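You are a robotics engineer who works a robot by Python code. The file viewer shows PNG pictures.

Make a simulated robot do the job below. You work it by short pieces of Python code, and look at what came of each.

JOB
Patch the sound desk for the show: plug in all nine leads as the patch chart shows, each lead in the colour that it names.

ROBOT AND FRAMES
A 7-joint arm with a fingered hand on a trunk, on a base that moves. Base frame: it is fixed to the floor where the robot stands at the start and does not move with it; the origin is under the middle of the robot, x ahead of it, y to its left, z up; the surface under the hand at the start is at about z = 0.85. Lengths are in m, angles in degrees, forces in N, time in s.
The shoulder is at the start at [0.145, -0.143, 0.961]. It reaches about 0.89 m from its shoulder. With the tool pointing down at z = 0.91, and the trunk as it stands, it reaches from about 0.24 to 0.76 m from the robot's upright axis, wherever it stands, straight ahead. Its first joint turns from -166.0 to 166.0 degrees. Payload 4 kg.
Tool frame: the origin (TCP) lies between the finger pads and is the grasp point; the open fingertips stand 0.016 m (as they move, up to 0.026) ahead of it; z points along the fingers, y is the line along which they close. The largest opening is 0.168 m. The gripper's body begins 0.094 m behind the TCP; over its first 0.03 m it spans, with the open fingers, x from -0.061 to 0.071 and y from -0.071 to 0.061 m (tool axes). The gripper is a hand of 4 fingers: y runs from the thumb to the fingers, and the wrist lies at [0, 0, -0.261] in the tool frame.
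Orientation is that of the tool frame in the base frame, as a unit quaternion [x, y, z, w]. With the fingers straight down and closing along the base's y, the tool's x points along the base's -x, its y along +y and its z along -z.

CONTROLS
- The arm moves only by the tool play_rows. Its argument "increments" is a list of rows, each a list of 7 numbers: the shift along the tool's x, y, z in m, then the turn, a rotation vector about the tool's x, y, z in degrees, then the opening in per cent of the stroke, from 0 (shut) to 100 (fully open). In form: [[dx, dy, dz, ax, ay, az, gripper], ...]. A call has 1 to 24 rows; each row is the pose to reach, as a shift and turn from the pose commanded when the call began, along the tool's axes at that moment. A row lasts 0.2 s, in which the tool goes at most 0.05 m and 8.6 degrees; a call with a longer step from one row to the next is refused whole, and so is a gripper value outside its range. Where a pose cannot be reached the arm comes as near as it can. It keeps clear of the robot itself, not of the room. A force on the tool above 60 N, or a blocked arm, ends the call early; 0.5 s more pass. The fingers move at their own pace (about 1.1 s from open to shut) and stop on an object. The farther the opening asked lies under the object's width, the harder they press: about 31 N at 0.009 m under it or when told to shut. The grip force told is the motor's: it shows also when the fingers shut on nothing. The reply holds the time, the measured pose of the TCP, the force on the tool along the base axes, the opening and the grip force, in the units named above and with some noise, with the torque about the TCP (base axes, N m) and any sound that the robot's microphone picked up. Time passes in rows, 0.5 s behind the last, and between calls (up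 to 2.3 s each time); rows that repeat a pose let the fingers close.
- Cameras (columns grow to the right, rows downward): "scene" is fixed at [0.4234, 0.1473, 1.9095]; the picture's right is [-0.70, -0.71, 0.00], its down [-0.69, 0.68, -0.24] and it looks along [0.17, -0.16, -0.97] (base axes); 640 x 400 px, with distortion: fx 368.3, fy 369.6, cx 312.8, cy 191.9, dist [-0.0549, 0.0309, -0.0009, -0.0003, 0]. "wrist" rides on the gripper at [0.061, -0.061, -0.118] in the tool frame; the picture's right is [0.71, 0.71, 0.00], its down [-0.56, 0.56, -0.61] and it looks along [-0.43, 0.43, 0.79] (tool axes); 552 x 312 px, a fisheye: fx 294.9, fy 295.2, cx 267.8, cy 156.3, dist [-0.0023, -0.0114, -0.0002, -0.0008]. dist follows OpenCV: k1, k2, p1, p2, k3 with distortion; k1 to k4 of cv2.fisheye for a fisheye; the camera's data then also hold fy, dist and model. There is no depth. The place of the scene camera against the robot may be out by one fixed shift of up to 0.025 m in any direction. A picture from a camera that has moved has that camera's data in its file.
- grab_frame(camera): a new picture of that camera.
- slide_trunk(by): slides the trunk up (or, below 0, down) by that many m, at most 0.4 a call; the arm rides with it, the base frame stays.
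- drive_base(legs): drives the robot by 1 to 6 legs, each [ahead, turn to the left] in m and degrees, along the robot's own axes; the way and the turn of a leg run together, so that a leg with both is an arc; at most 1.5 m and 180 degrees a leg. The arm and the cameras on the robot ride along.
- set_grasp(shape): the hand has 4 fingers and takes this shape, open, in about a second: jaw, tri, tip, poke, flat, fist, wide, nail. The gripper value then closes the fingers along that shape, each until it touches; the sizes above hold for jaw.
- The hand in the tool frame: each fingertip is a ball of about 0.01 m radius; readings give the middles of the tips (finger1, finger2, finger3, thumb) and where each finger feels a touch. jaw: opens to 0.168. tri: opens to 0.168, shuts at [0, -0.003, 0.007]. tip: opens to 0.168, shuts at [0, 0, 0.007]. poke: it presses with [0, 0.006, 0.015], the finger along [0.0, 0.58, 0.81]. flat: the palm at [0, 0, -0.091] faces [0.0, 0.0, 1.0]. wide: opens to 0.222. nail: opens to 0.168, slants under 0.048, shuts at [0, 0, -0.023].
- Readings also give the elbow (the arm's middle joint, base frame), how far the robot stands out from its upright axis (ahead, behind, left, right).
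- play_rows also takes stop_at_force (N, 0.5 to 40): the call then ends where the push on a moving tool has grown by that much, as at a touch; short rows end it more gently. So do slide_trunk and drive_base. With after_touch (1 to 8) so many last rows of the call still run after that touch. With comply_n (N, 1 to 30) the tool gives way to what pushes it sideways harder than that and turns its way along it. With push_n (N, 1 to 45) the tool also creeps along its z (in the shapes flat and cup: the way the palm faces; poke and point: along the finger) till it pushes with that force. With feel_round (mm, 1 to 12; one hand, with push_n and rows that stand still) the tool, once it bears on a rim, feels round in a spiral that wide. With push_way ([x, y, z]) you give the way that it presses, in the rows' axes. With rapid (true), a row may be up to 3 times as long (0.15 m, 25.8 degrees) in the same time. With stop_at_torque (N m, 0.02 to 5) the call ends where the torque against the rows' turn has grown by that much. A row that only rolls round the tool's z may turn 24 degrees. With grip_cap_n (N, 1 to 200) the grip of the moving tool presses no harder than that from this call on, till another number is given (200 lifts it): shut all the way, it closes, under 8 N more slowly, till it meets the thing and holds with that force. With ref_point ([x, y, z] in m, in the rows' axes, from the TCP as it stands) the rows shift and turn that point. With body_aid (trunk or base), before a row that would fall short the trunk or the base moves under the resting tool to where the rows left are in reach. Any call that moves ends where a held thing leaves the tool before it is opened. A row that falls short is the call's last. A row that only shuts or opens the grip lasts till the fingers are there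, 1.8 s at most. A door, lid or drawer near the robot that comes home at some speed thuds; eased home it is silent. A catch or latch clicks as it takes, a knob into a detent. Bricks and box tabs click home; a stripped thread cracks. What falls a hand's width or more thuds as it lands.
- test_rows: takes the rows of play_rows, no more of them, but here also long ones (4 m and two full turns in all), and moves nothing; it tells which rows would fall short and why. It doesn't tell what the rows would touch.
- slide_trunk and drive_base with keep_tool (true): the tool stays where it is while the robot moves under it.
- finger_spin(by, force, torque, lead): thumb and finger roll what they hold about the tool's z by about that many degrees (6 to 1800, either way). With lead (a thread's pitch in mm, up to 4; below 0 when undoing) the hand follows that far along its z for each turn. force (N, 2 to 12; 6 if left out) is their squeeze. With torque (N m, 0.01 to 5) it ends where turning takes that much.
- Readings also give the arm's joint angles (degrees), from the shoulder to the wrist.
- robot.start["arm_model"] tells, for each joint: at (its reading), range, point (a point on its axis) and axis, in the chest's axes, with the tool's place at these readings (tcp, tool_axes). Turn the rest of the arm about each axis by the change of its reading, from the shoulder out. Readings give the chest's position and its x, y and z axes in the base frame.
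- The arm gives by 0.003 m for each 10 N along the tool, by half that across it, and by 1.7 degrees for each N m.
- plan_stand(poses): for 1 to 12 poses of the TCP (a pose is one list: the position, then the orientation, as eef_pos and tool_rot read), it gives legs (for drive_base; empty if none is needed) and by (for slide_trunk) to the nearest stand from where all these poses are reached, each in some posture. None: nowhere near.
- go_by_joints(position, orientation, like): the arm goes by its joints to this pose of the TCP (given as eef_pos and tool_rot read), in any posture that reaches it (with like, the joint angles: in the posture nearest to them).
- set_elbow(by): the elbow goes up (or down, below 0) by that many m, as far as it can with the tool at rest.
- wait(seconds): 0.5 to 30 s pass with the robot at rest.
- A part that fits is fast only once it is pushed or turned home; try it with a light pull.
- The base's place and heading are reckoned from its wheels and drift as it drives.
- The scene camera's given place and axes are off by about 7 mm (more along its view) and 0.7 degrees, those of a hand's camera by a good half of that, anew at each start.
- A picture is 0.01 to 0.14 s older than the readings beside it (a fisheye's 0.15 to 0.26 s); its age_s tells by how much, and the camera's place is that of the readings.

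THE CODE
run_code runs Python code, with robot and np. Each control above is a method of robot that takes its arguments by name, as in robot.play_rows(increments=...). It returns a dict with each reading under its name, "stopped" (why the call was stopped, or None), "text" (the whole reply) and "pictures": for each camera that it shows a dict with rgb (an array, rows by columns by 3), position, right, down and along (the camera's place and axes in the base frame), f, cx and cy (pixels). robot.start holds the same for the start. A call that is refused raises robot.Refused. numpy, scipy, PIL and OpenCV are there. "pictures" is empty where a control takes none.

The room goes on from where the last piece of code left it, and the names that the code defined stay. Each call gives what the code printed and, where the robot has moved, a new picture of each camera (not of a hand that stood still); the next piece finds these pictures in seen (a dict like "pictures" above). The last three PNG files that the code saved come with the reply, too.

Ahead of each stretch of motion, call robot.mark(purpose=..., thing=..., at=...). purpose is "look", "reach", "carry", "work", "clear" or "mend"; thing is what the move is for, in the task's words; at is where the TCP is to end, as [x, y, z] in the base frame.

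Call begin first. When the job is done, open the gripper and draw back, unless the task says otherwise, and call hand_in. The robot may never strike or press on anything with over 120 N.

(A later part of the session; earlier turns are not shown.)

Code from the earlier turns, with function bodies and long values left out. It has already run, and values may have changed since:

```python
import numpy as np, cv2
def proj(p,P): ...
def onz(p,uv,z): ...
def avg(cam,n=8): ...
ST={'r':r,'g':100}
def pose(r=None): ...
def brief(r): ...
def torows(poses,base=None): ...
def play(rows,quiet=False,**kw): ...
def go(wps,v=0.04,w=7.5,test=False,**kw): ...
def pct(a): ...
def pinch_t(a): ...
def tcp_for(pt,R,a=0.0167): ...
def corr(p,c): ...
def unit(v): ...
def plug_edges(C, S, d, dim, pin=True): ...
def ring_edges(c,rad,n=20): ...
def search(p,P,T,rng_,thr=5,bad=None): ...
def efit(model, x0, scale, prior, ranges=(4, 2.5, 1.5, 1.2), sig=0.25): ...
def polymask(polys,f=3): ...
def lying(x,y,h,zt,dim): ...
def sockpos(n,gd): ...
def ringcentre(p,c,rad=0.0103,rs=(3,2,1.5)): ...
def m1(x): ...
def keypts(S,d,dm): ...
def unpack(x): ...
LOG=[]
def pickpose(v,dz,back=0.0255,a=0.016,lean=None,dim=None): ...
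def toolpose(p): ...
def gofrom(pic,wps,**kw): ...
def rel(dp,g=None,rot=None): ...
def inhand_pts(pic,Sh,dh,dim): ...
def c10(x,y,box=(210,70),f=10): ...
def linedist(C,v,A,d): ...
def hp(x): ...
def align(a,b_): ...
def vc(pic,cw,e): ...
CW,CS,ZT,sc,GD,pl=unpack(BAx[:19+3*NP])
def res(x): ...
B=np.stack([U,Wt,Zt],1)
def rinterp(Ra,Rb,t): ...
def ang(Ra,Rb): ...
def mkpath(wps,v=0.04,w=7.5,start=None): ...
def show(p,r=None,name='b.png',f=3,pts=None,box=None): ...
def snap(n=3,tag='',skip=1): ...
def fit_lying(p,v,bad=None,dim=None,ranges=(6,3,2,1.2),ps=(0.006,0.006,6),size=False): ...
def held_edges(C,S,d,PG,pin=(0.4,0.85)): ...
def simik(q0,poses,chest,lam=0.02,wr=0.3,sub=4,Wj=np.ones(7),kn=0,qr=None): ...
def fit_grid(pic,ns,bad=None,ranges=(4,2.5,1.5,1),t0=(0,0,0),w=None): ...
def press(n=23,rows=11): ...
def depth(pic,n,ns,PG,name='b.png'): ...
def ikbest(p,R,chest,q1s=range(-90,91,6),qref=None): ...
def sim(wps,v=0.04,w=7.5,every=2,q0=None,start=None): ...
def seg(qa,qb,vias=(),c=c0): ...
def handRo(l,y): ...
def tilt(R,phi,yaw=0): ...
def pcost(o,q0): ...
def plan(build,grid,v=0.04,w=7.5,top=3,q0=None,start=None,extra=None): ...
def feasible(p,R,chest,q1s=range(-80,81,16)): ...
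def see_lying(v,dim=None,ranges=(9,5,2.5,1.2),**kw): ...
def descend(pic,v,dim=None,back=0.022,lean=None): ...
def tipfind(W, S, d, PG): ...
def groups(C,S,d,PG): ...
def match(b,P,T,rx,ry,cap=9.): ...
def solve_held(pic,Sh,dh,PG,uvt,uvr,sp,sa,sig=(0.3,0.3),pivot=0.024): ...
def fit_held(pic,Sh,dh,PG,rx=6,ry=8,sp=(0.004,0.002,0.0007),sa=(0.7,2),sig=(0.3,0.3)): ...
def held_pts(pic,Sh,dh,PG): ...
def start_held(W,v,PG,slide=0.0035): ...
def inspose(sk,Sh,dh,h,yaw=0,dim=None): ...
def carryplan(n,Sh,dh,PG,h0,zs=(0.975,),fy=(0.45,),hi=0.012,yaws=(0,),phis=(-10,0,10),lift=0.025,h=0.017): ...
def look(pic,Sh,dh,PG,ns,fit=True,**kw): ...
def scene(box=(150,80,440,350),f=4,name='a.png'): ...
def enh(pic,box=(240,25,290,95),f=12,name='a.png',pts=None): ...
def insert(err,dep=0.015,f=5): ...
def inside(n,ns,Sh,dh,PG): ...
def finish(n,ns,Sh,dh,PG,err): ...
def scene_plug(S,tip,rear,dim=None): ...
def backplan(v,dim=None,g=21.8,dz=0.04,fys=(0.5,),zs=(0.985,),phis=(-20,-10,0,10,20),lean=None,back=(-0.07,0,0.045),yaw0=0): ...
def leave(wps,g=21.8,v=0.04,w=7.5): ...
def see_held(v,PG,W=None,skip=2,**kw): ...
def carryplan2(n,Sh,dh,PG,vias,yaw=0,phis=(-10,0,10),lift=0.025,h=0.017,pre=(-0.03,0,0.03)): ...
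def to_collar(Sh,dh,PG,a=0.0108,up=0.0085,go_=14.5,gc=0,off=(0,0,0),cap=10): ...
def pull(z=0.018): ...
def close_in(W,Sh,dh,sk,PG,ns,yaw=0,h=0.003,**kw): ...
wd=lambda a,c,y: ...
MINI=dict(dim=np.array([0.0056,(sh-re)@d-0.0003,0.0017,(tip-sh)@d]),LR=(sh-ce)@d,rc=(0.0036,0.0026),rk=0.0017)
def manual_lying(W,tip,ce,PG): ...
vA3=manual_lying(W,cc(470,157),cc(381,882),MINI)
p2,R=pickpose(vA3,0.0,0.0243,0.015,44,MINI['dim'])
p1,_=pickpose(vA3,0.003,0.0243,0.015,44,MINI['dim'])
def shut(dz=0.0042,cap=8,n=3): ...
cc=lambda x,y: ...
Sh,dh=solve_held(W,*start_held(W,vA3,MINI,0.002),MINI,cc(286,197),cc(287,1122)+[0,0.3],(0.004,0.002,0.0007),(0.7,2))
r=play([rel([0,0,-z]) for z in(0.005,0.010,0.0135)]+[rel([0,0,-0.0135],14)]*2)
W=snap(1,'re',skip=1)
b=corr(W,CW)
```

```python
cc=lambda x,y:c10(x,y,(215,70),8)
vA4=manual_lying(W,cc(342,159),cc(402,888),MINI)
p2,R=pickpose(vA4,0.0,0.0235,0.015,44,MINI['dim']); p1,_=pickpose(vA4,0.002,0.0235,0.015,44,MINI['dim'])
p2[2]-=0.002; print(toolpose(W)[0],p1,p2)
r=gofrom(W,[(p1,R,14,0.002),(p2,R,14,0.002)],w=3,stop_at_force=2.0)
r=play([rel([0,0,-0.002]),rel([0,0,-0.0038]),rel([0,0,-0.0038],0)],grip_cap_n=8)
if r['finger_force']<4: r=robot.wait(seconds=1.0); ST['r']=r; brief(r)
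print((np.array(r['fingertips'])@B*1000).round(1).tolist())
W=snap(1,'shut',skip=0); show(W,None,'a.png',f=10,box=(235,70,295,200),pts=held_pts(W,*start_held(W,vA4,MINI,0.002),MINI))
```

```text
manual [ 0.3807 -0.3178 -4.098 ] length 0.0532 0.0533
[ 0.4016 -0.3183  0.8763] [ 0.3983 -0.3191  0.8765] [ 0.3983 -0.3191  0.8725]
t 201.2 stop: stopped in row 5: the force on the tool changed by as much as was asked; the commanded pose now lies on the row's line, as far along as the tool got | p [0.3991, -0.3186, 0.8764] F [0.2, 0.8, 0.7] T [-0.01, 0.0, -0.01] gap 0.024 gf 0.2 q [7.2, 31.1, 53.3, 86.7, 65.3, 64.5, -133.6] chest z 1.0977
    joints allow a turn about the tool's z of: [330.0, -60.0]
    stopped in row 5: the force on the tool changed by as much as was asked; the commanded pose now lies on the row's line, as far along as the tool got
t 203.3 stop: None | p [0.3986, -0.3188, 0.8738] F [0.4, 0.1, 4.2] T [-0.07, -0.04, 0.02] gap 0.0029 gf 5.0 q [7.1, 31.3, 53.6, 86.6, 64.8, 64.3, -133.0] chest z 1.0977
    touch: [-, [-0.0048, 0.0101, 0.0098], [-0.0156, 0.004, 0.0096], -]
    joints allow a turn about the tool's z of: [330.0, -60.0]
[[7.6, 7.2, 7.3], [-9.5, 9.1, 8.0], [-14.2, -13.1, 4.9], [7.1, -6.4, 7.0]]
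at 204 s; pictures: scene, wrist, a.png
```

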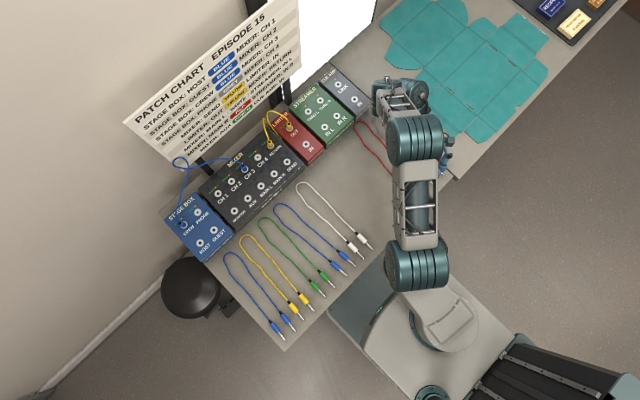

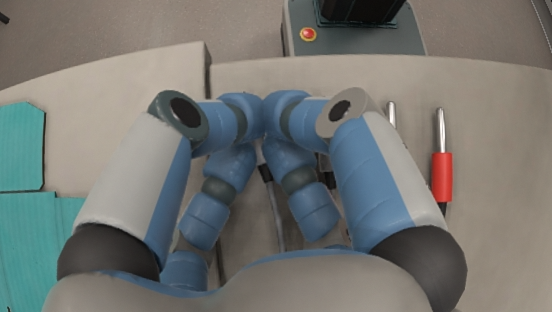

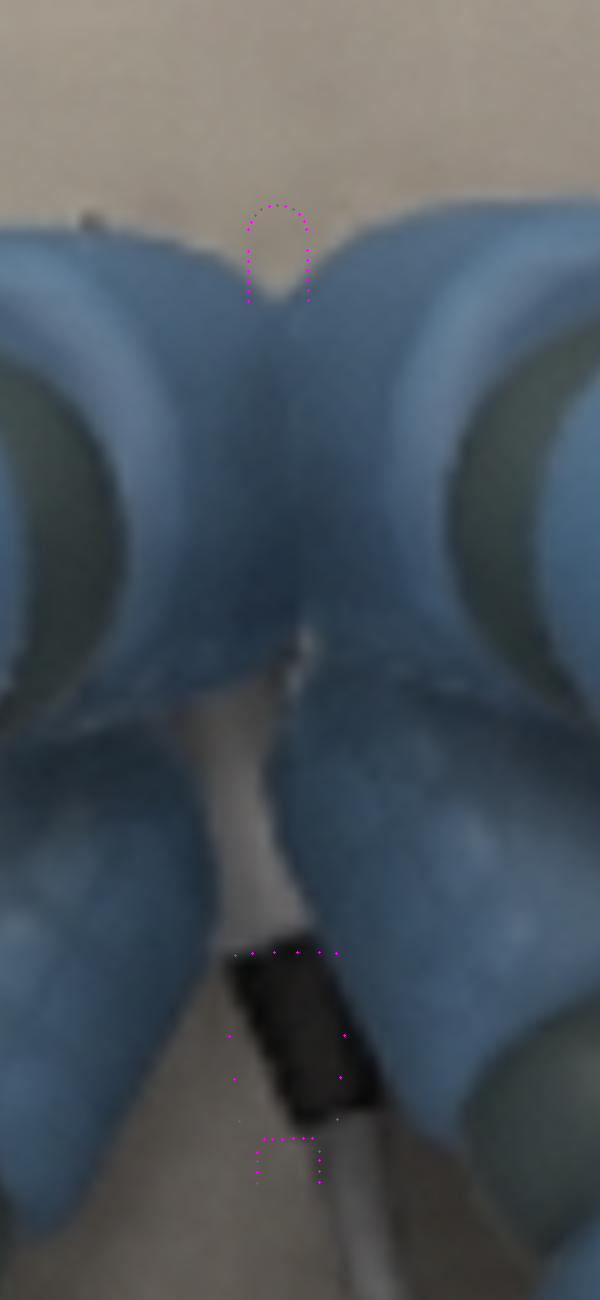

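```python
r=play([rel([0,0,0.005],15.5)]*3); print((np.array(r['fingertips'])@B*1000).round(1).tolist())
W=snap(1,'re',skip=1); b=corr(W,CW); show(W,None,'a.png',f=8,box=(215,70,315,220),pts=proj(b,plug_edges(b['position'],*lying(*vA4,ZT,MINI['dim']),MINI['dim'])[0]))
```

```text
t 204.6 stop: None | p [0.398, -0.319, 0.8781] F [-0.3, -0.1, -0.6] T [-0.02, -0.01, -0.02] gap 0.0254 gf 0.1 q [7.4, 30.7, 53.1, 86.9, 65.5, 64.6, -133.7] chest z 1.0977
    mean force: [0.11, -0.09, 0.62]
    joints allow a turn about the tool's z of: [330.0, -60.0]
[[15.8, 15.7, 5.9], [-15.0, 15.7, 7.3], [-15.6, -16.1, 7.3], [15.1, -15.6, 7.0]]
at 205 s; pictures: scene, wrist, a.png
```

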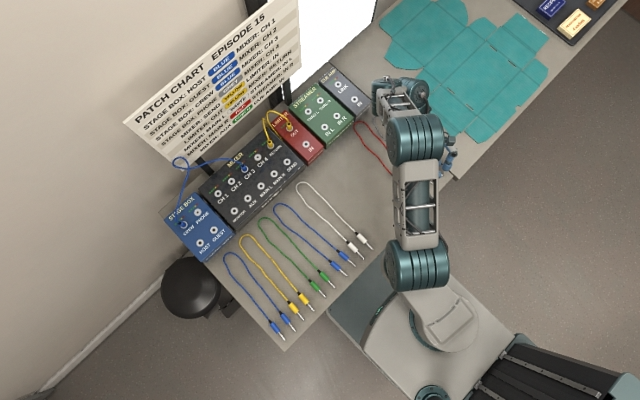

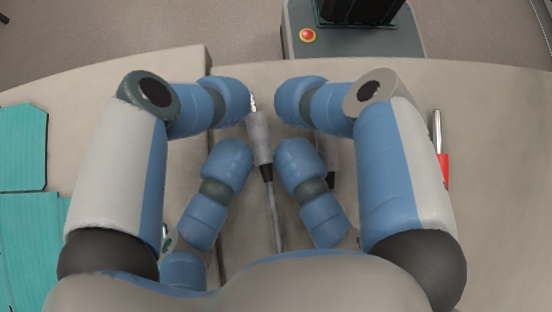

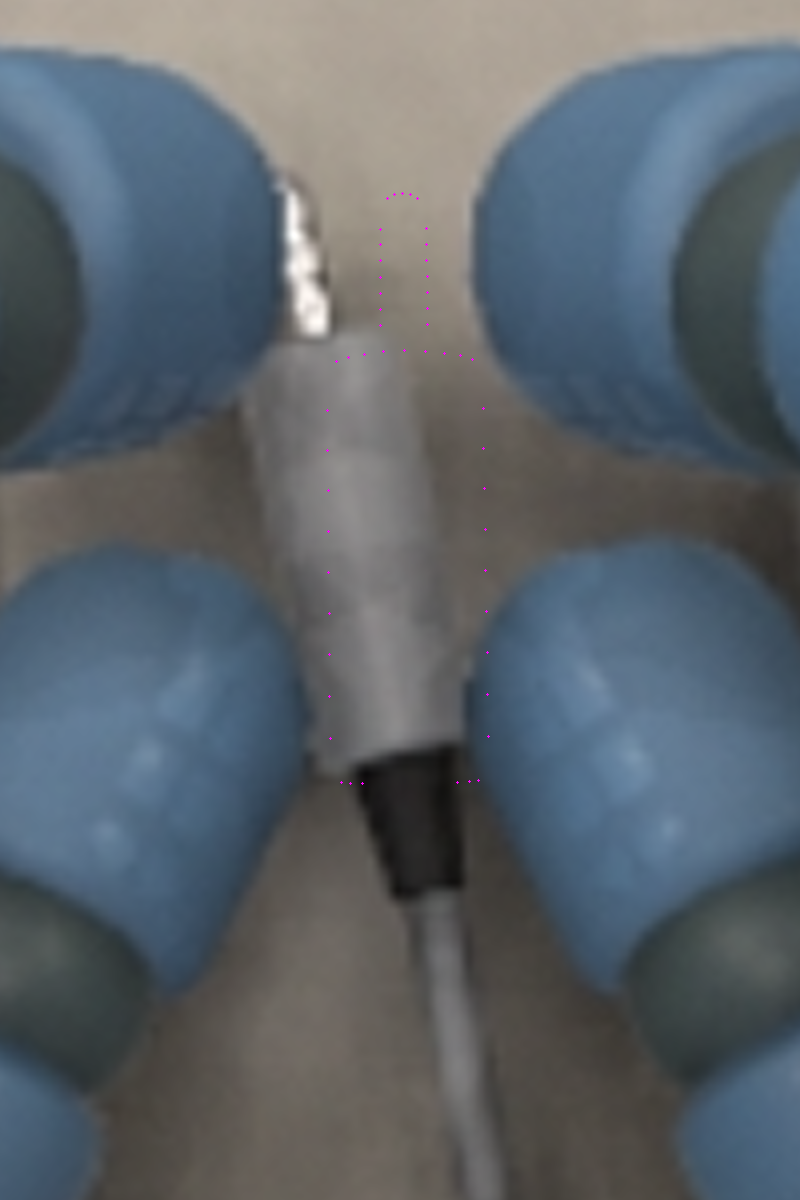

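```python
vA5=manual_lying(W,cc(283,177),cc(428,893),MINI)
p2,R=pickpose(vA5,0.0,0.0243,0.015,44,MINI['dim']); p1,_=pickpose(vA5,0.003,0.0243,0.015,44,MINI['dim'])
p2[2]-=0.002; print(toolpose(W)[0],p1,p2)
o=sim([(p1,R,15.5,0.002),(p2,R,15.5,0.002)],w=4,every=99); print(o[-1].round())
assert abs(o[-1][4])<80
r=gofrom(W,[(p1,R,15.5,0.002),(p2,R,15.5,0.002)],w=4,stop_at_force=2.0)
r=play([rel([0,0,-0.0015]),rel([0,0,-0.0015],0)],grip_cap_n=3.5)
if r['finger_force']<2: r=robot.wait(seconds=1.0); ST['r']=r; brief(r)
print((np.array(r['fingertips'])@B*1000).round(1).tolist())
W=snap(1,'shut',skip=0); show(W,None,'a.png',f=10,box=(235,70,295,200),pts=held_pts(W,*start_held(W,vA5,MINI,0.002),MINI))
```

```text
manual [ 0.3787 -0.3239  6.669 ] length 0.0535 0.0533
[ 0.399  -0.32    0.8773] [ 0.3969 -0.3218  0.8775] [ 0.3969 -0.3218  0.8725]
[   2.   35.   50.   94.   60.   56. -135.    0.]
t 206.5 stop: stopped in row 7: the force on the tool changed by as much as was asked; the commanded pose now lies on the row's line, as far along as the tool got | p [0.3966, -0.3208, 0.8774] F [1.3, 0.6, 1.2] T [0.01, -0.02, 0.01] gap 0.0259 gf 0.2 q [2.2, 35.0, 48.7, 94.8, 59.2, 55.9, -134.4] chest z 1.0977
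    touch: [-, [-0.0057, 0.0215, 0.0181], [-0.022, 0.0058, 0.0169], -]
    joints allow a turn about the tool's z of: [340.0, -50.0]
    stopped in row 7: the force on the tool changed by as much as was asked; the commanded pose now lies on the row's line, as far along as the tool got
t 208.2 stop: None | p [0.397, -0.3204, 0.8737] F [-0.1, 0.7, 2.0] T [0.01, -0.02, -0.02] gap 0.0016 gf 3.5 q [2.2, 35.1, 48.9, 94.7, 59.0, 55.9, -134.2] chest z 1.0977
    touch: [-, [-0.0052, 0.0163, 0.0115], [-0.0087, 0.0023, 0.0092], -]
    joints allow a turn about the tool's z of: [340.0, -50.0]
[[7.8, 7.6, 7.4], [-13.4, 13.6, 7.8], [-8.8, -8.9, 8.2], [7.7, -7.7, 6.9]]
at 208 s; pictures: scene, wrist, a.png
```

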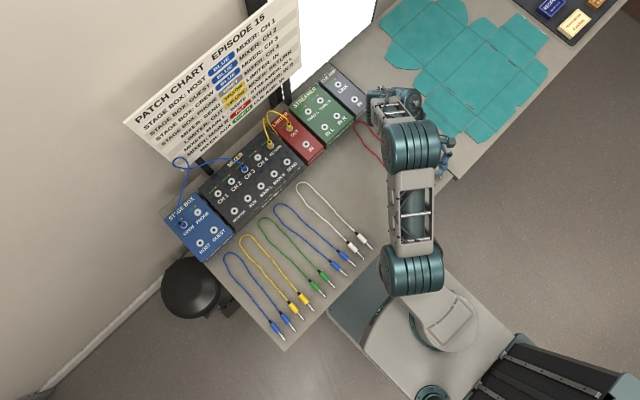

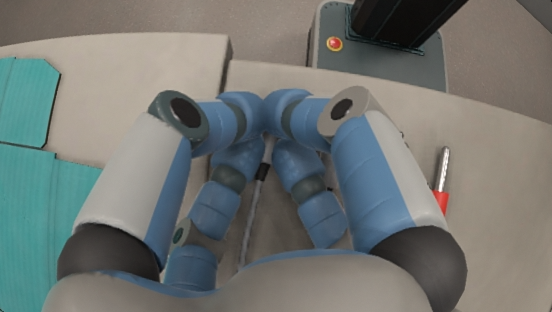

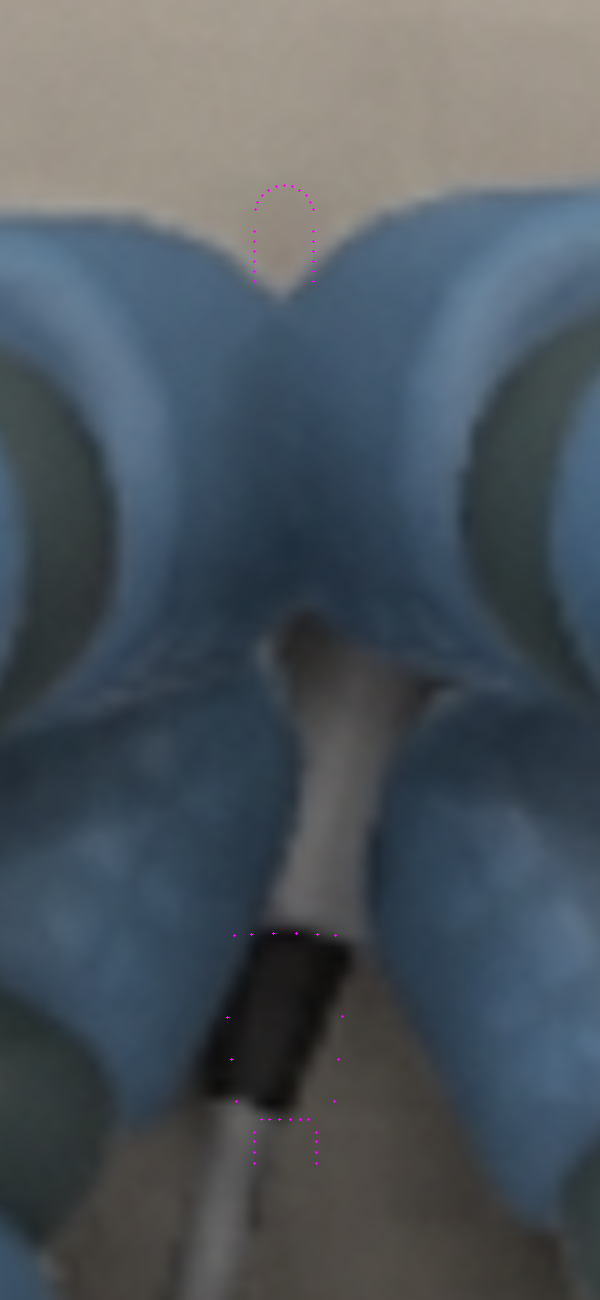

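```python
r=play([rel([0,0,0.004],14)]*3); print((np.array(r['fingertips'])@B*1000).round(1).tolist())
W=snap(1,'re',skip=1); b=corr(W,CW); show(W,None,'a.png',f=8,box=(215,70,315,220),pts=proj(b,plug_edges(b['position'],*lying(*vA5,ZT,MINI['dim']),MINI['dim'])[0]))
```

```text
t 209.1 stop: None | p [0.3972, -0.3207, 0.8788] F [-0.2, 0.5, -0.1] T [-0.02, 0.01, -0.01] gap 0.0238 gf 0.1 q [2.4, 34.8, 48.3, 94.9, 59.6, 56.2, -134.7] chest z 1.0977
    mean force: [0.02, 0.02, 0.3]
    joints allow a turn about the tool's z of: [340.0, -50.0]
[[14.8, 14.6, 5.8], [-15.4, 15.0, 7.1], [-14.8, -14.7, 6.3], [15.3, -14.3, 6.6]]
at 209 s; pictures: scene, wrist, a.png
```

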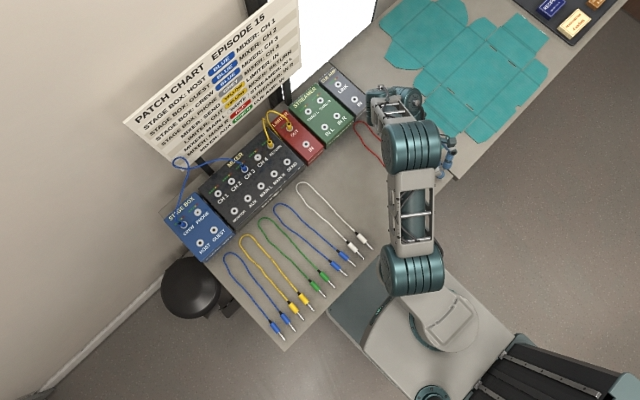

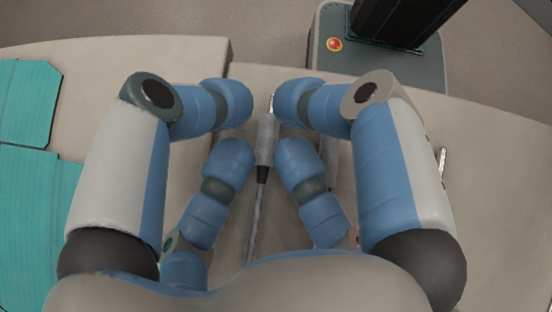

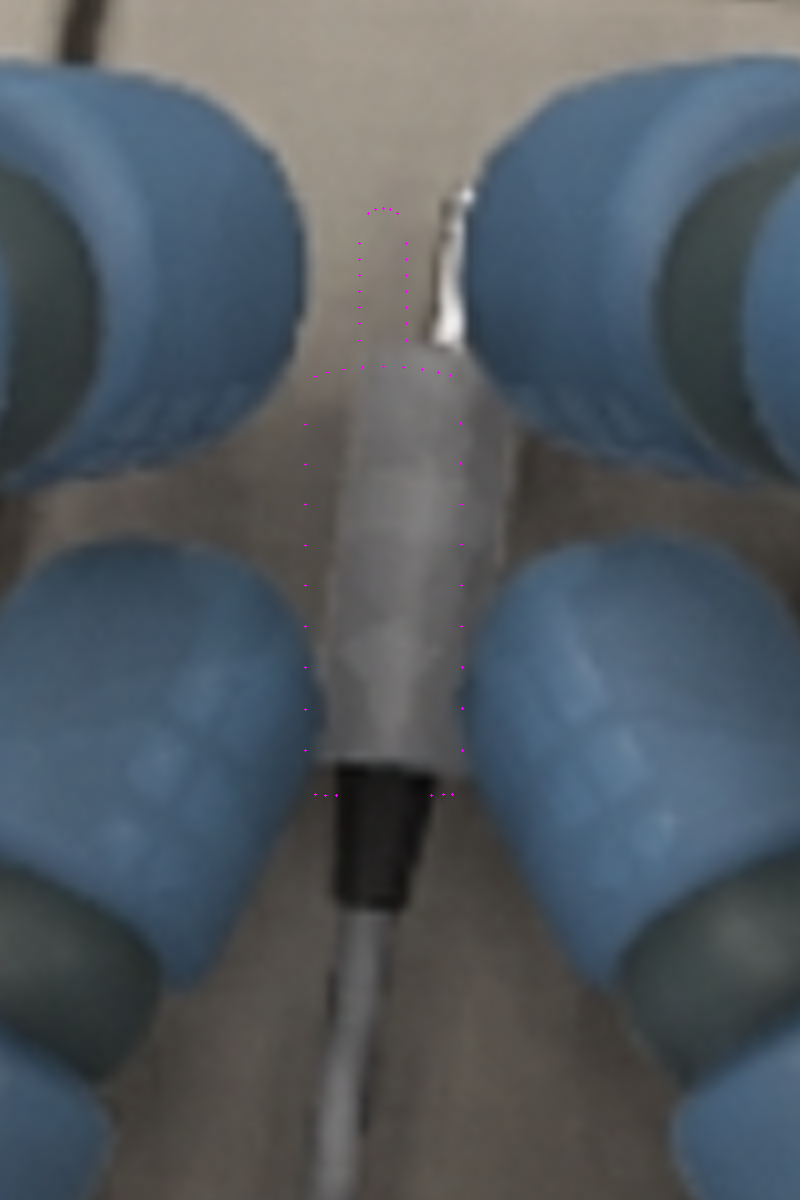

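```python
import inspect
names=[k for k,v in globals().items() if callable(v) and getattr(v,'__module__',None) in (None,'__main__','builtins') and not k.startswith('_')]
from PIL import Image
W=snap(2,'pre',skip=0)
S=avg('scene',1)
Image.fromarray(np.clip(W['rgb'],0,255).astype(np.uint8)).resize((1104,624),Image.BICUBIC).save('a.png')
Image.fromarray(np.clip(S['rgb'],0,255).astype(np.uint8)).resize((1280,800),Image.BICUBIC).save('b.png')
show(W,None,'c.png',f=8,box=(215,70,315,200))
print(ST['r']['text'])
```

```text
clock: 209.1
eef_pos: [0.3972, -0.3207, 0.8788]
tool_rot: [0.303, 0.877, -0.163, -0.334]
wrist_force: [-0.2, 0.5, -0.1]
mean force: [0.02, 0.02, 0.3]
ft_torque: [-0.02, 0.01, -0.01]
finger_gap: 0.0238
finger_force: 0.1
shape: jaw
fingertips: [[0.0208, -0.0001, 0.0058], [-0.0003, 0.0215, 0.0071], [-0.0209, 0.0001, 0.0063], [0.0007, -0.0209, 0.0066]]
joint angles: [2.4, 34.8, 48.3, 94.9, 59.6, 56.2, -134.7]
elbow: [0.4735, -0.1404, 1.2453]
joints allow a turn about the tool's z of: [340.0, -50.0]
trunk travel left (down, up): [-0.583, 0.007]
robot x, y, heading: [0.07, 0.0012, 0.0]
stands out: [0.586, 0.255, 0.267, 0.378]
chest position: [0.0705, -0.0008, 1.0977]
chest axes: [[1.0, 0.0003, 0.0], [-0.0003, 1.0, 0.0], [0.0, 0.0, 1.0]]
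at 209 s; pictures: a.png, b.png, c.png
```

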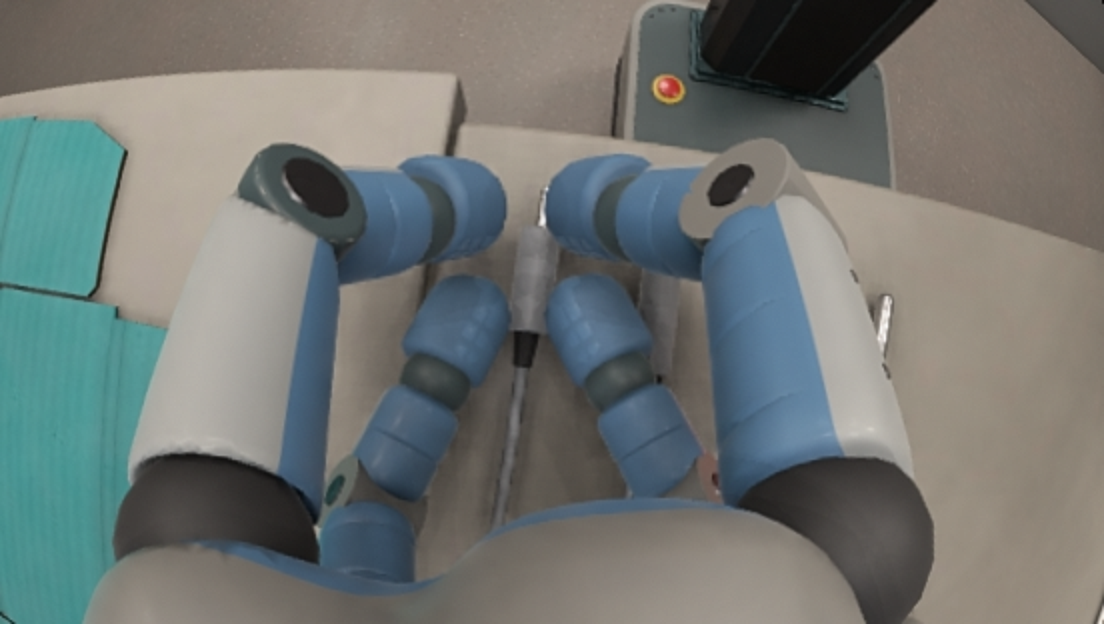

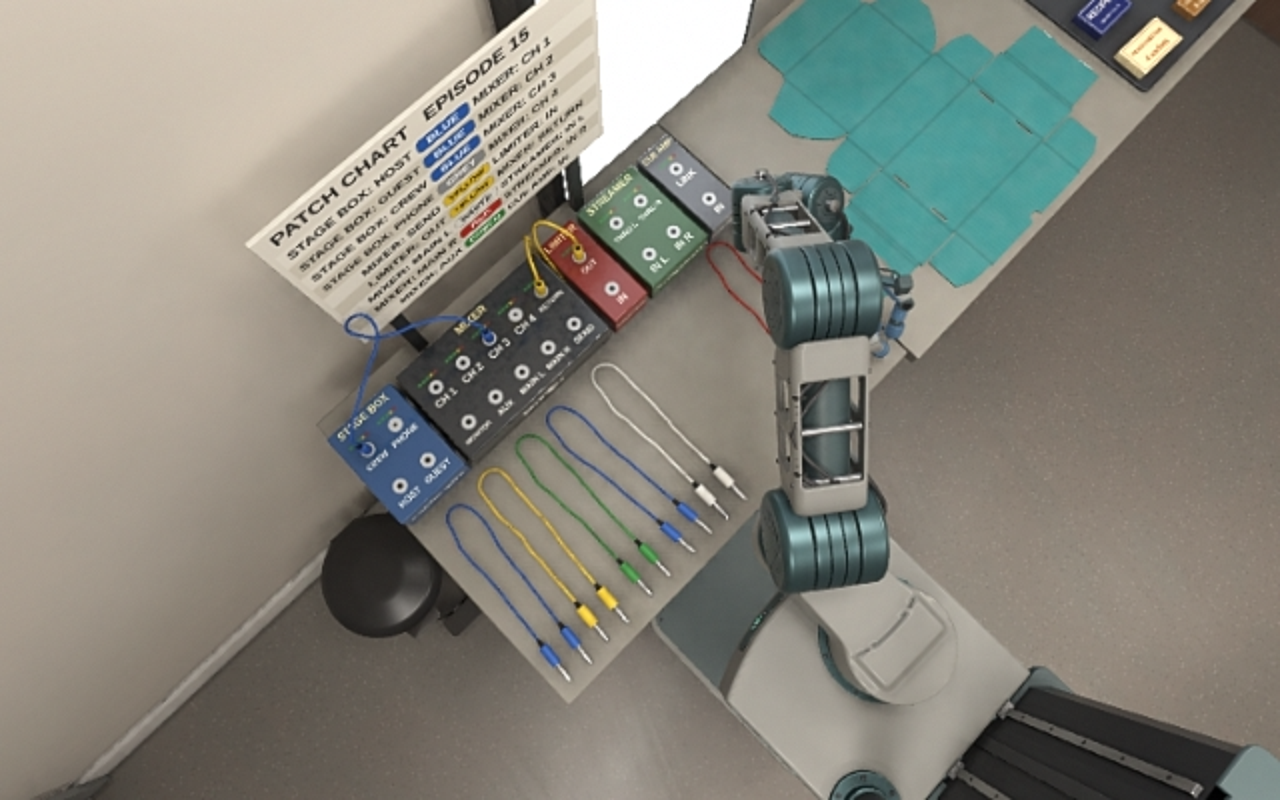

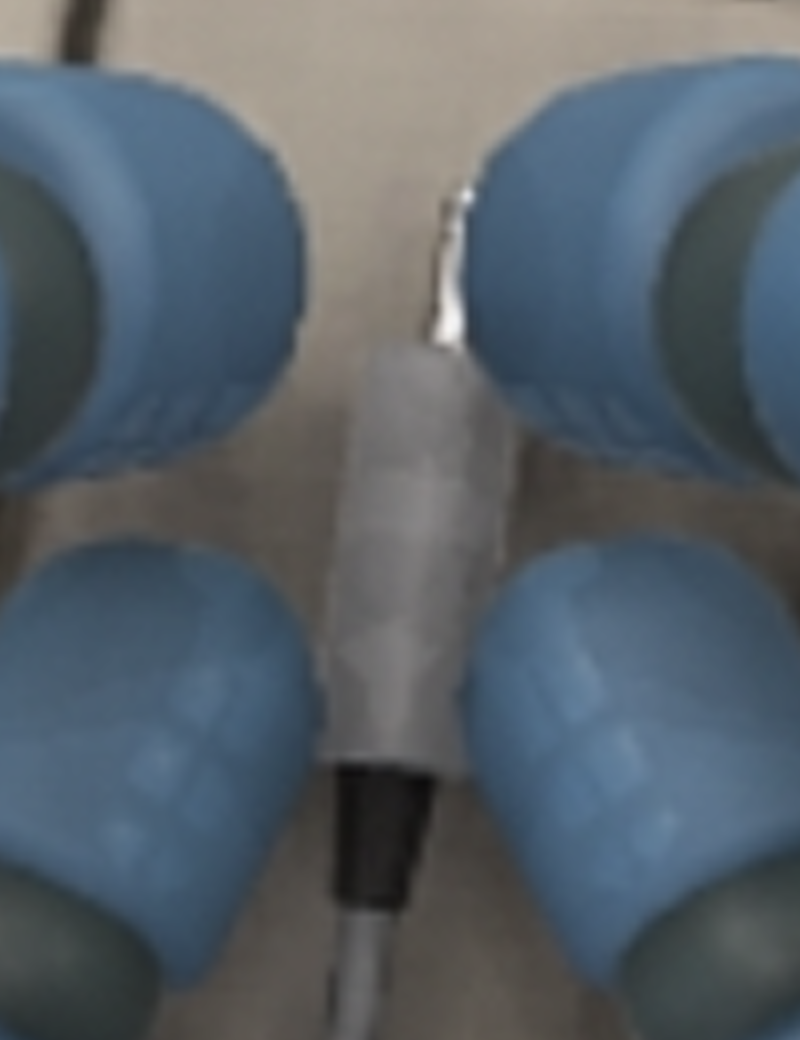

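```python
v=manual_lying(W,cc(468,184),cc(368,908),MINI)
p2,R2=pickpose(v,0.0,0.0243,0.015,44,MINI['dim']); pw,Rw=toolpose(W)
print(p2,pw,ang(R2,Rw),pose()[0])
b=corr(W,CW)
show(b,None,'b.png',f=8,box=(215,70,315,200),pts=proj(b,plug_edges(b['position'],*lying(*v[:3],ZT,MINI['dim']),MINI['dim'])[0]))
print('balls',(pw+np.array(ST['r']['fingertips'])@Rw.T).round(4))
```

```text
manual [ 0.3763 -0.3197 -1.2978] length 0.0536 0.0533
[ 0.3947 -0.3202  0.8745] [ 0.3958 -0.3212  0.8785] 8.060671910132523 [ 0.3972 -0.3207  0.8788]
balls [[ 0.3795 -0.3084  0.8846]
 [ 0.4002 -0.3055  0.8627]
 [ 0.4039 -0.335   0.8636]
 [ 0.382  -0.3372  0.8842]]
at 209 s; pictures: b.png
```

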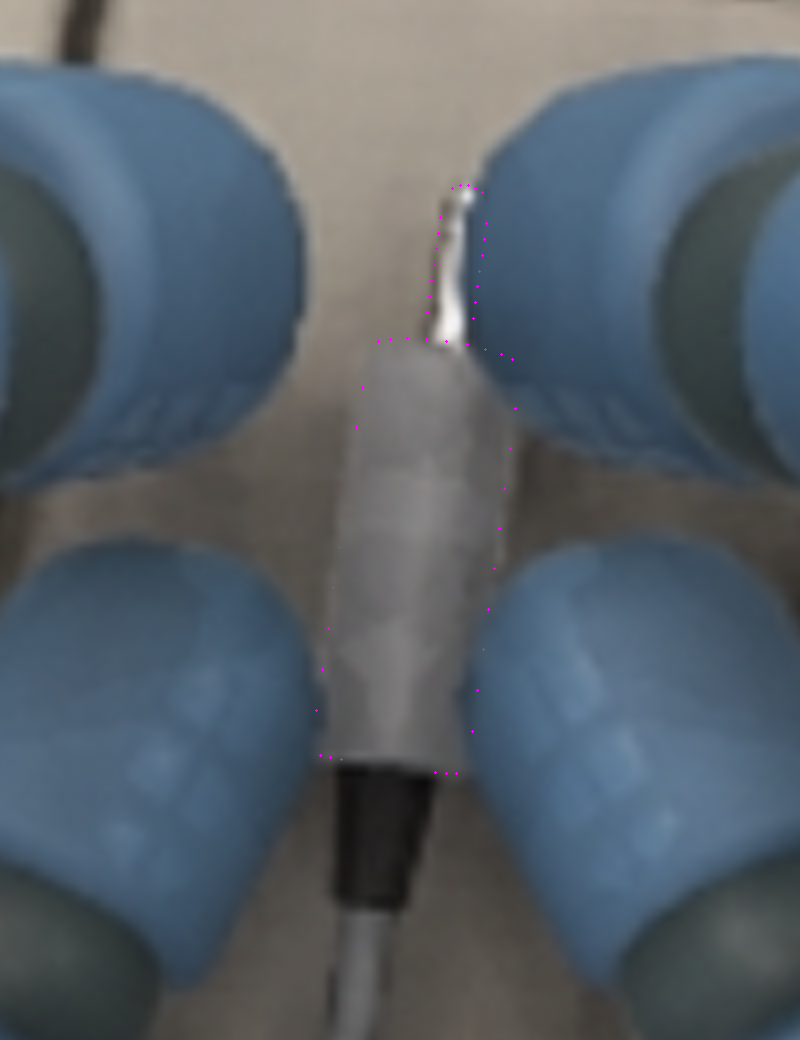

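```python
robot.mark(purpose='mend',thing='grey lead, right plug',at=[0.395,-0.320,0.876])
p2,R2=pickpose(v,0.0013,0.0235,0.015,44,MINI['dim'])
r=gofrom(W,[(p2,R2,14,0.002)],stop_at_force=2.0)
W=snap(1,'pre',skip=1)
show(W,None,'a.png',f=8,box=(215,70,315,200))
pw,Rw=toolpose(W); print('balls',(pw+np.array(ST['r']['fingertips'])@Rw.T).round(4),pw)
```

```text
t 210.4 stop: None | p [0.3944, -0.3187, 0.8765] F [-0.6, 0.2, 0.2] T [0.01, -0.02, -0.03] gap 0.0238 gf 0.1 q [6.1, 31.9, 51.5, 90.2, 62.9, 61.7, -133.2] chest z 1.0977
    joints allow a turn about the tool's z of: [330.0, -60.0]
balls [[ 0.3784 -0.3045  0.8819]
 [ 0.4004 -0.305   0.8607]
 [ 0.4001 -0.3347  0.8617]
 [ 0.3784 -0.3339  0.8825]] [ 0.3941 -0.3199  0.8766]
at 210 s; pictures: scene, wrist, a.png
```

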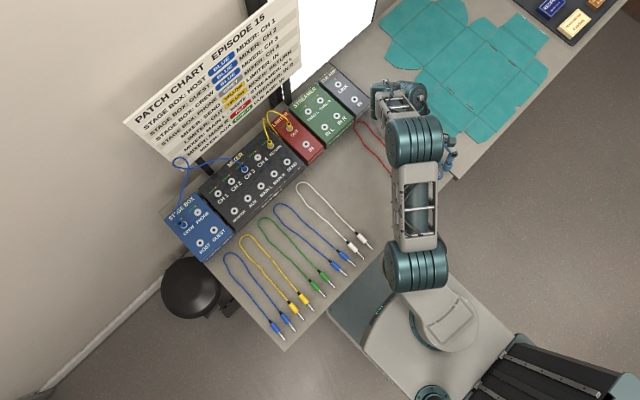

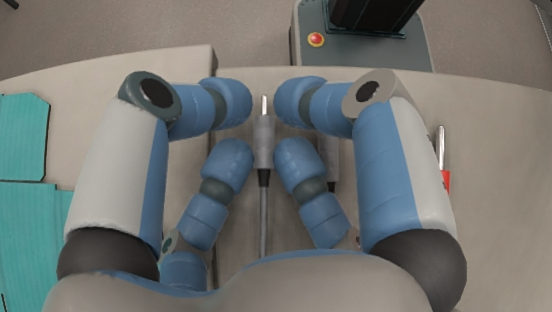

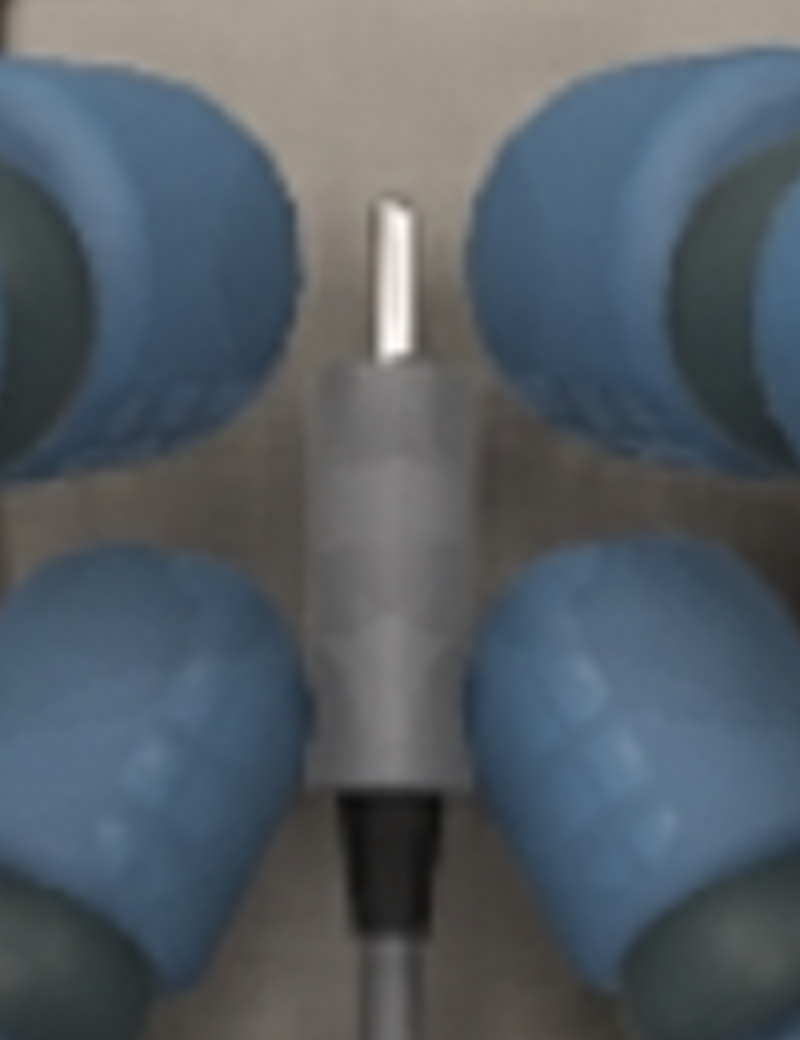

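```python
robot.mark(purpose='reach',thing='grey lead, right plug',at=[0.394,-0.319,0.875])
r=play([rel([0,0,-0.0008],0)]+[rel([0,0,-0.0016],0)]*4,grip_cap_n=3.5)
print('   tips uwz',(np.array(r['fingertips'])@B*1000).round(1).tolist())
W=snap(1,'shut',skip=1)
show(W,None,'a.png',f=8,box=(215,70,315,200))
```

```text
t 212.3 stop: None | p [0.3945, -0.3201, 0.8771] F [2.7, -0.2, 7.0] T [-0.02, -0.04, -0.04] gap 0.0 gf 4.2 q [6.0, 31.9, 51.5, 90.1, 62.8, 61.7, -133.1] chest z 1.0977
    mean force: [1.77, -0.11, 6.61]
    touch: [-, [-0.0051, 0.0124, 0.0119], [-0.0127, 0.0057, 0.0116], -]
    joints allow a turn about the tool's z of: [330.0, -60.0]
   tips uwz [[8.0, 8.1, 7.6], [-10.2, 9.5, 10.2], [-11.3, -11.0, 9.9], [6.1, -6.1, 7.6]]
at 213 s; pictures: scene, wrist, a.png
```

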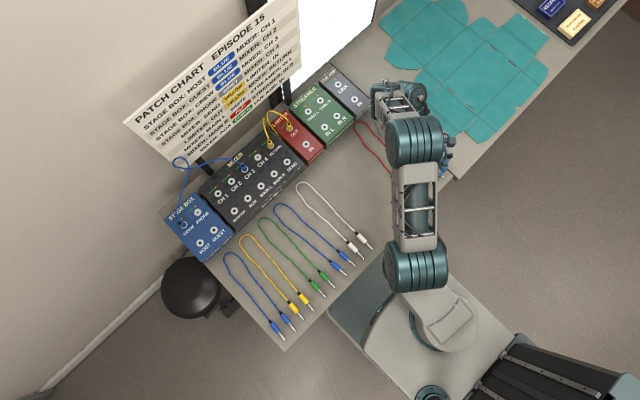

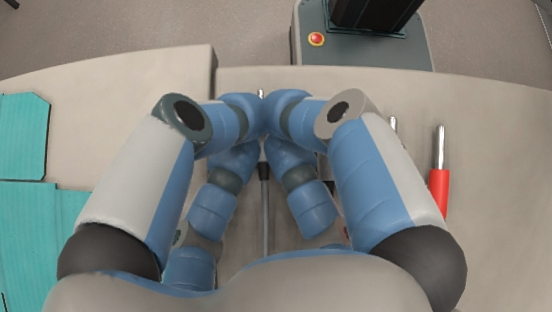

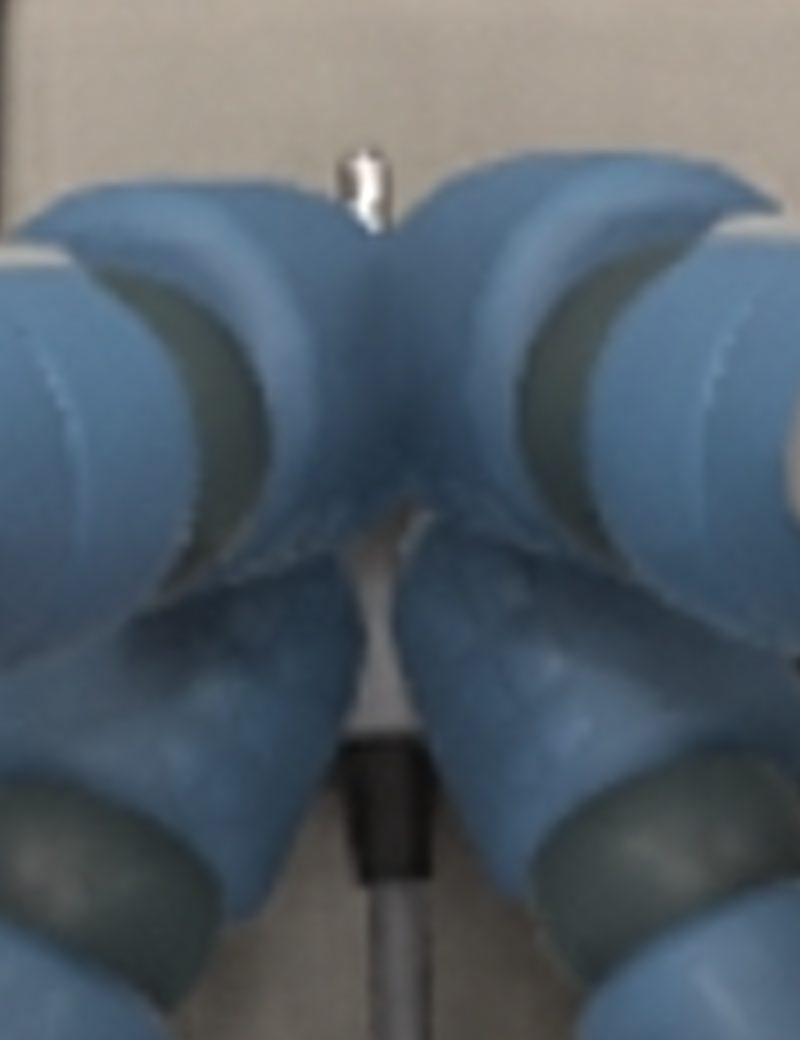

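```python
robot.mark(purpose='carry',thing='grey lead, right plug',at=[0.396,-0.320,0.89])
r=play([rel([0.0003,0,0.002],0),rel([0.0006,0,0.005],0),rel([0.001,0,0.009],0),rel([0.0015,0,0.013],0)])
print('   tips uwz',(np.array(r['fingertips'])@B*1000).round(1).tolist())
W=snap(1,'lift',skip=0)
show(W,None,'a.png',f=8,box=(215,70,315,200))
```

```text
t 214.3 stop: None | p [0.3949, -0.3204, 0.8875] F [-1.0, -0.4, -0.1] T [-0.06, 0.04, -0.04] gap 0.0 gf 3.3 q [7.1, 30.3, 50.1, 90.4, 64.8, 62.5, -135.0] chest z 1.0977
    touch: [-, [-0.0031, 0.0103, 0.0147], [-0.0124, 0.0038, 0.0146], -]
    joints allow a turn about the tool's z of: [330.0, -50.0]
   tips uwz [[8.0, 8.1, 7.6], [-7.6, 9.2, 9.4], [-10.0, -9.8, 9.0], [6.1, -6.1, 7.6]]
at 214 s; pictures: scene, wrist, a.png
```

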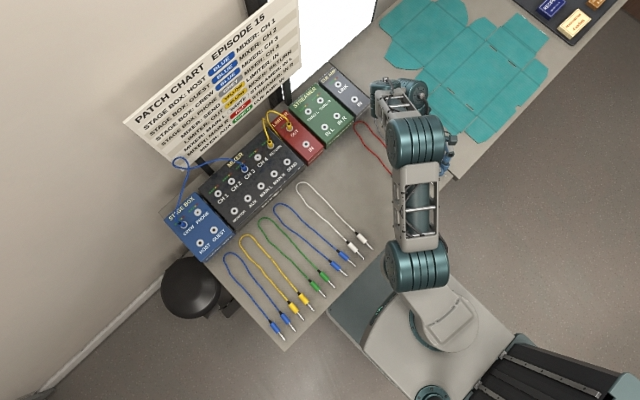

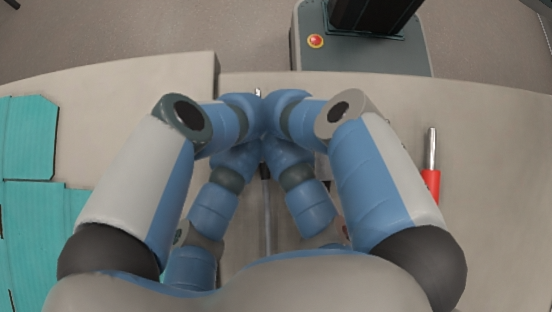

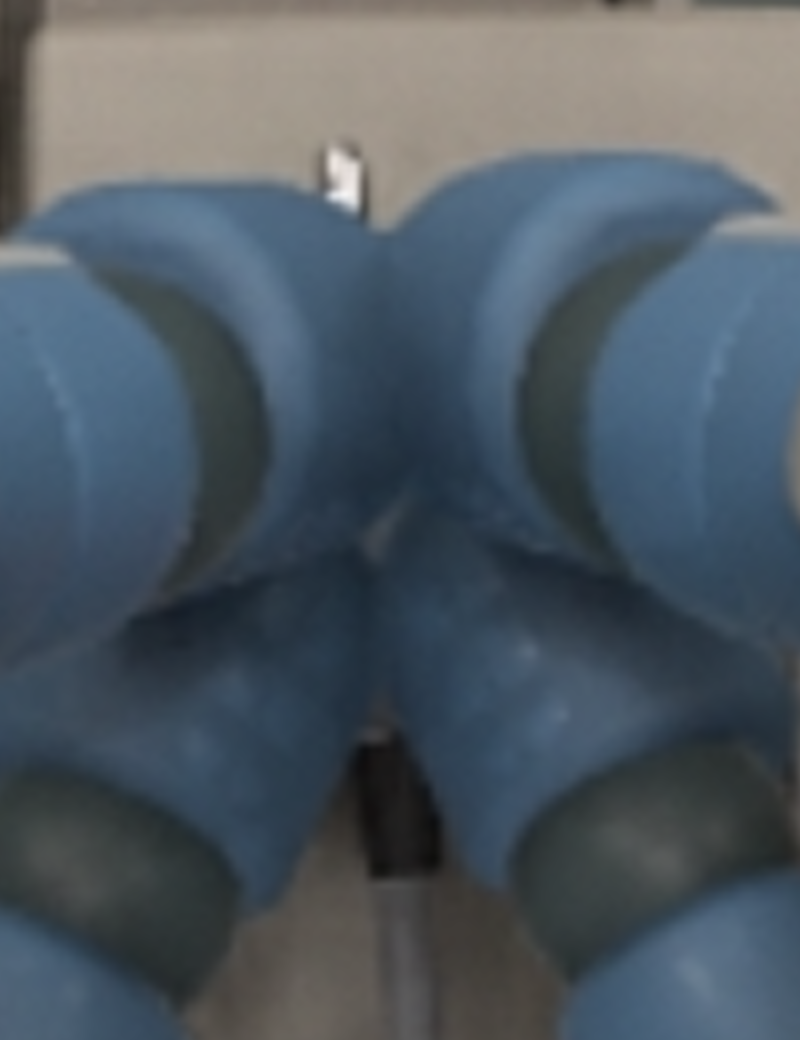

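```python
r=robot.wait(seconds=0.5); ST['r']=r; brief(r)
print('   tips uwz',(np.array(r['fingertips'])@B*1000).round(1).tolist())
W=snap(1,'lift',skip=0)
show(W,None,'a.png',f=8,box=(215,70,315,200))
```

```text
t 214.8 stop: None | p [0.3949, -0.3204, 0.8875] F [-0.6, -0.3, 0.2] T [0.0, 0.02, -0.02] gap 0.0 gf 3.2 q [7.2, 30.3, 50.1, 90.4, 64.8, 62.6, -135.0] chest z 1.0977
    mean force: [-0.15, -0.06, -0.33]
    touch: [-, [-0.0024, 0.01, 0.0154], [-0.0126, 0.0041, 0.0149], -]
   tips uwz [[8.0, 8.1, 7.6], [-7.6, 9.2, 9.4], [-10.0, -9.8, 9.0], [6.1, -6.1, 7.6]]
at 215 s; pictures: scene, wrist, a.png
```

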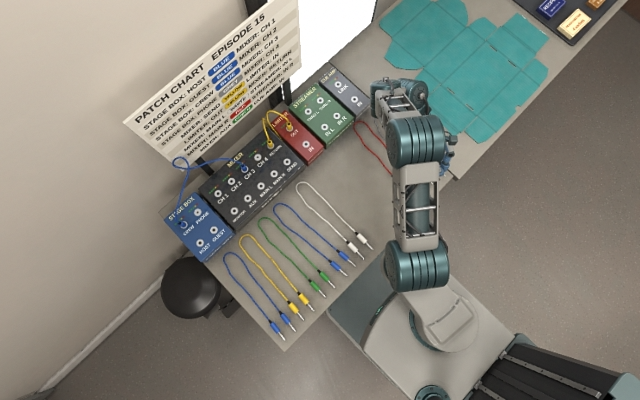

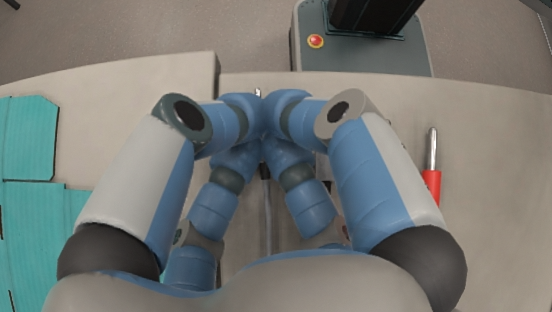

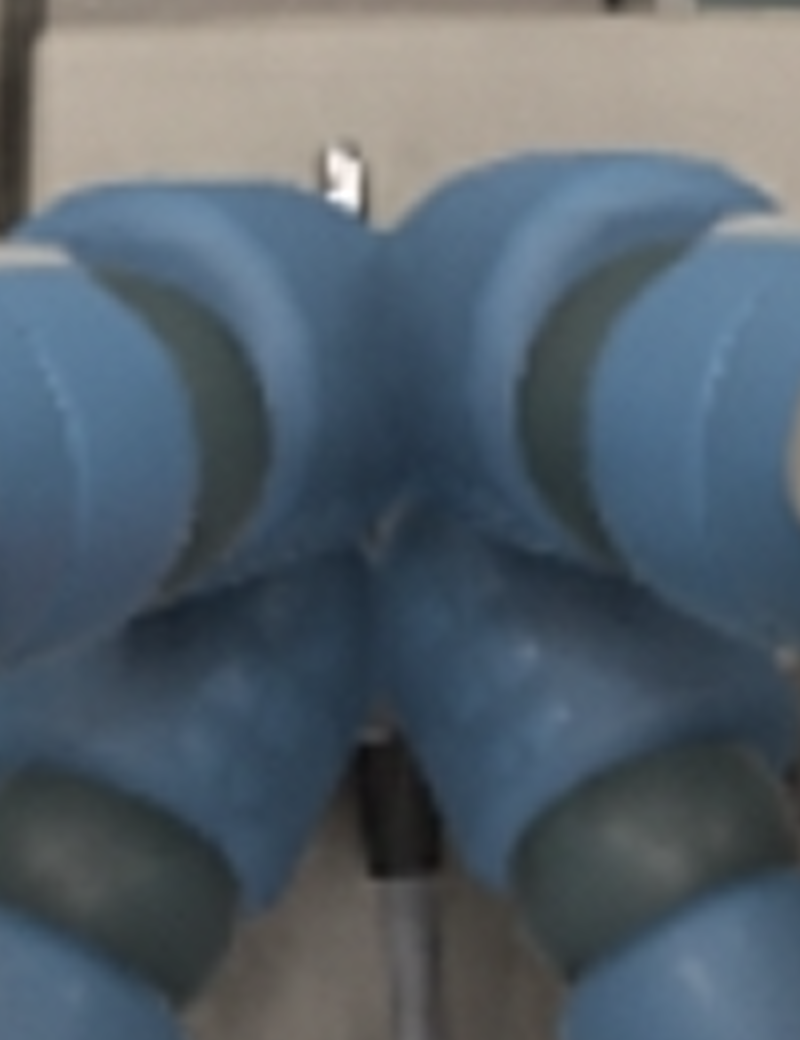

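```python
Wl=W; Wsh=[p for p in LOG if p['tag']=='shut'][-1]
S0,d0=start_held(Wsh,v,MINI,0.003)
S1,d1=solve_held(Wsh,S0,d0,MINI,cc(364,150),cc(398,883),(0.004,0.002,0.0005),(0.7,3))
Sh,dh=solve_held(W,S1,d1,MINI,cc(342,143),cc(404,877),(0.003,0.002,0.0015),(3,4))
print(B.T@Sh*1000,B.T@dh, 'pinch along', (pinch_t(0.009)-Sh)@dh)
show(W,None,'a.png',f=8,box=(215,70,315,200),pts=held_pts(W,Sh,dh,MINI))
vias=[((0.50,-0.26,1.03),15,5),((0.62,-0.13,1.16),-15,5),((0.73,0.0,1.15),-35,0)]
wps=carryplan2('CH4',Sh,dh,MINI,vias,pre=(-0.015,0,0.06),h=0.015)
for w_ in wps: print(np.round(w_[0],3))
```

```text
held: moved [-0.5 -0.  -0.1] pitch,yaw [ 0.1 -2.7] res [ 0.1  0.2 -0.1 -0.2] tip uwz [10.4 -2.1 39. ] beta 46.0
   held: moved [ 0.4 -0.2 -0.3] pitch,yaw [ 0.9 -2.2] res [ 0.   0.1 -0.  -0.1] tip uwz [11.3 -3.7 38.5] beta 46.9
[ 1.5191 -2.6244 29.4201] [ 0.7284 -0.0799  0.6805] pinch along -0.023128516819866756
   cost 778 (-10,) rows 27 end [-29.  44.  14. 130. -14. -10. -55.   0.] max|q5| 68.0 min q4 86.0 max q6 84.0 err 2.7
   cost 85911 (0,) rows 27 end [ -56.   62.   67.    3.   83.   94. -131.  163.] max|q5| 83.0 min q4 3.0 max q6 99.0 err 162.5
[ 0.397 -0.32   0.912]
[ 0.5  -0.26  1.03]
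[ 0.62 -0.13  1.16]
[0.73 0.   1.15]
[0.739 0.036 1.013]
[0.754 0.036 0.953]
at 215 s; pictures: a.png
```

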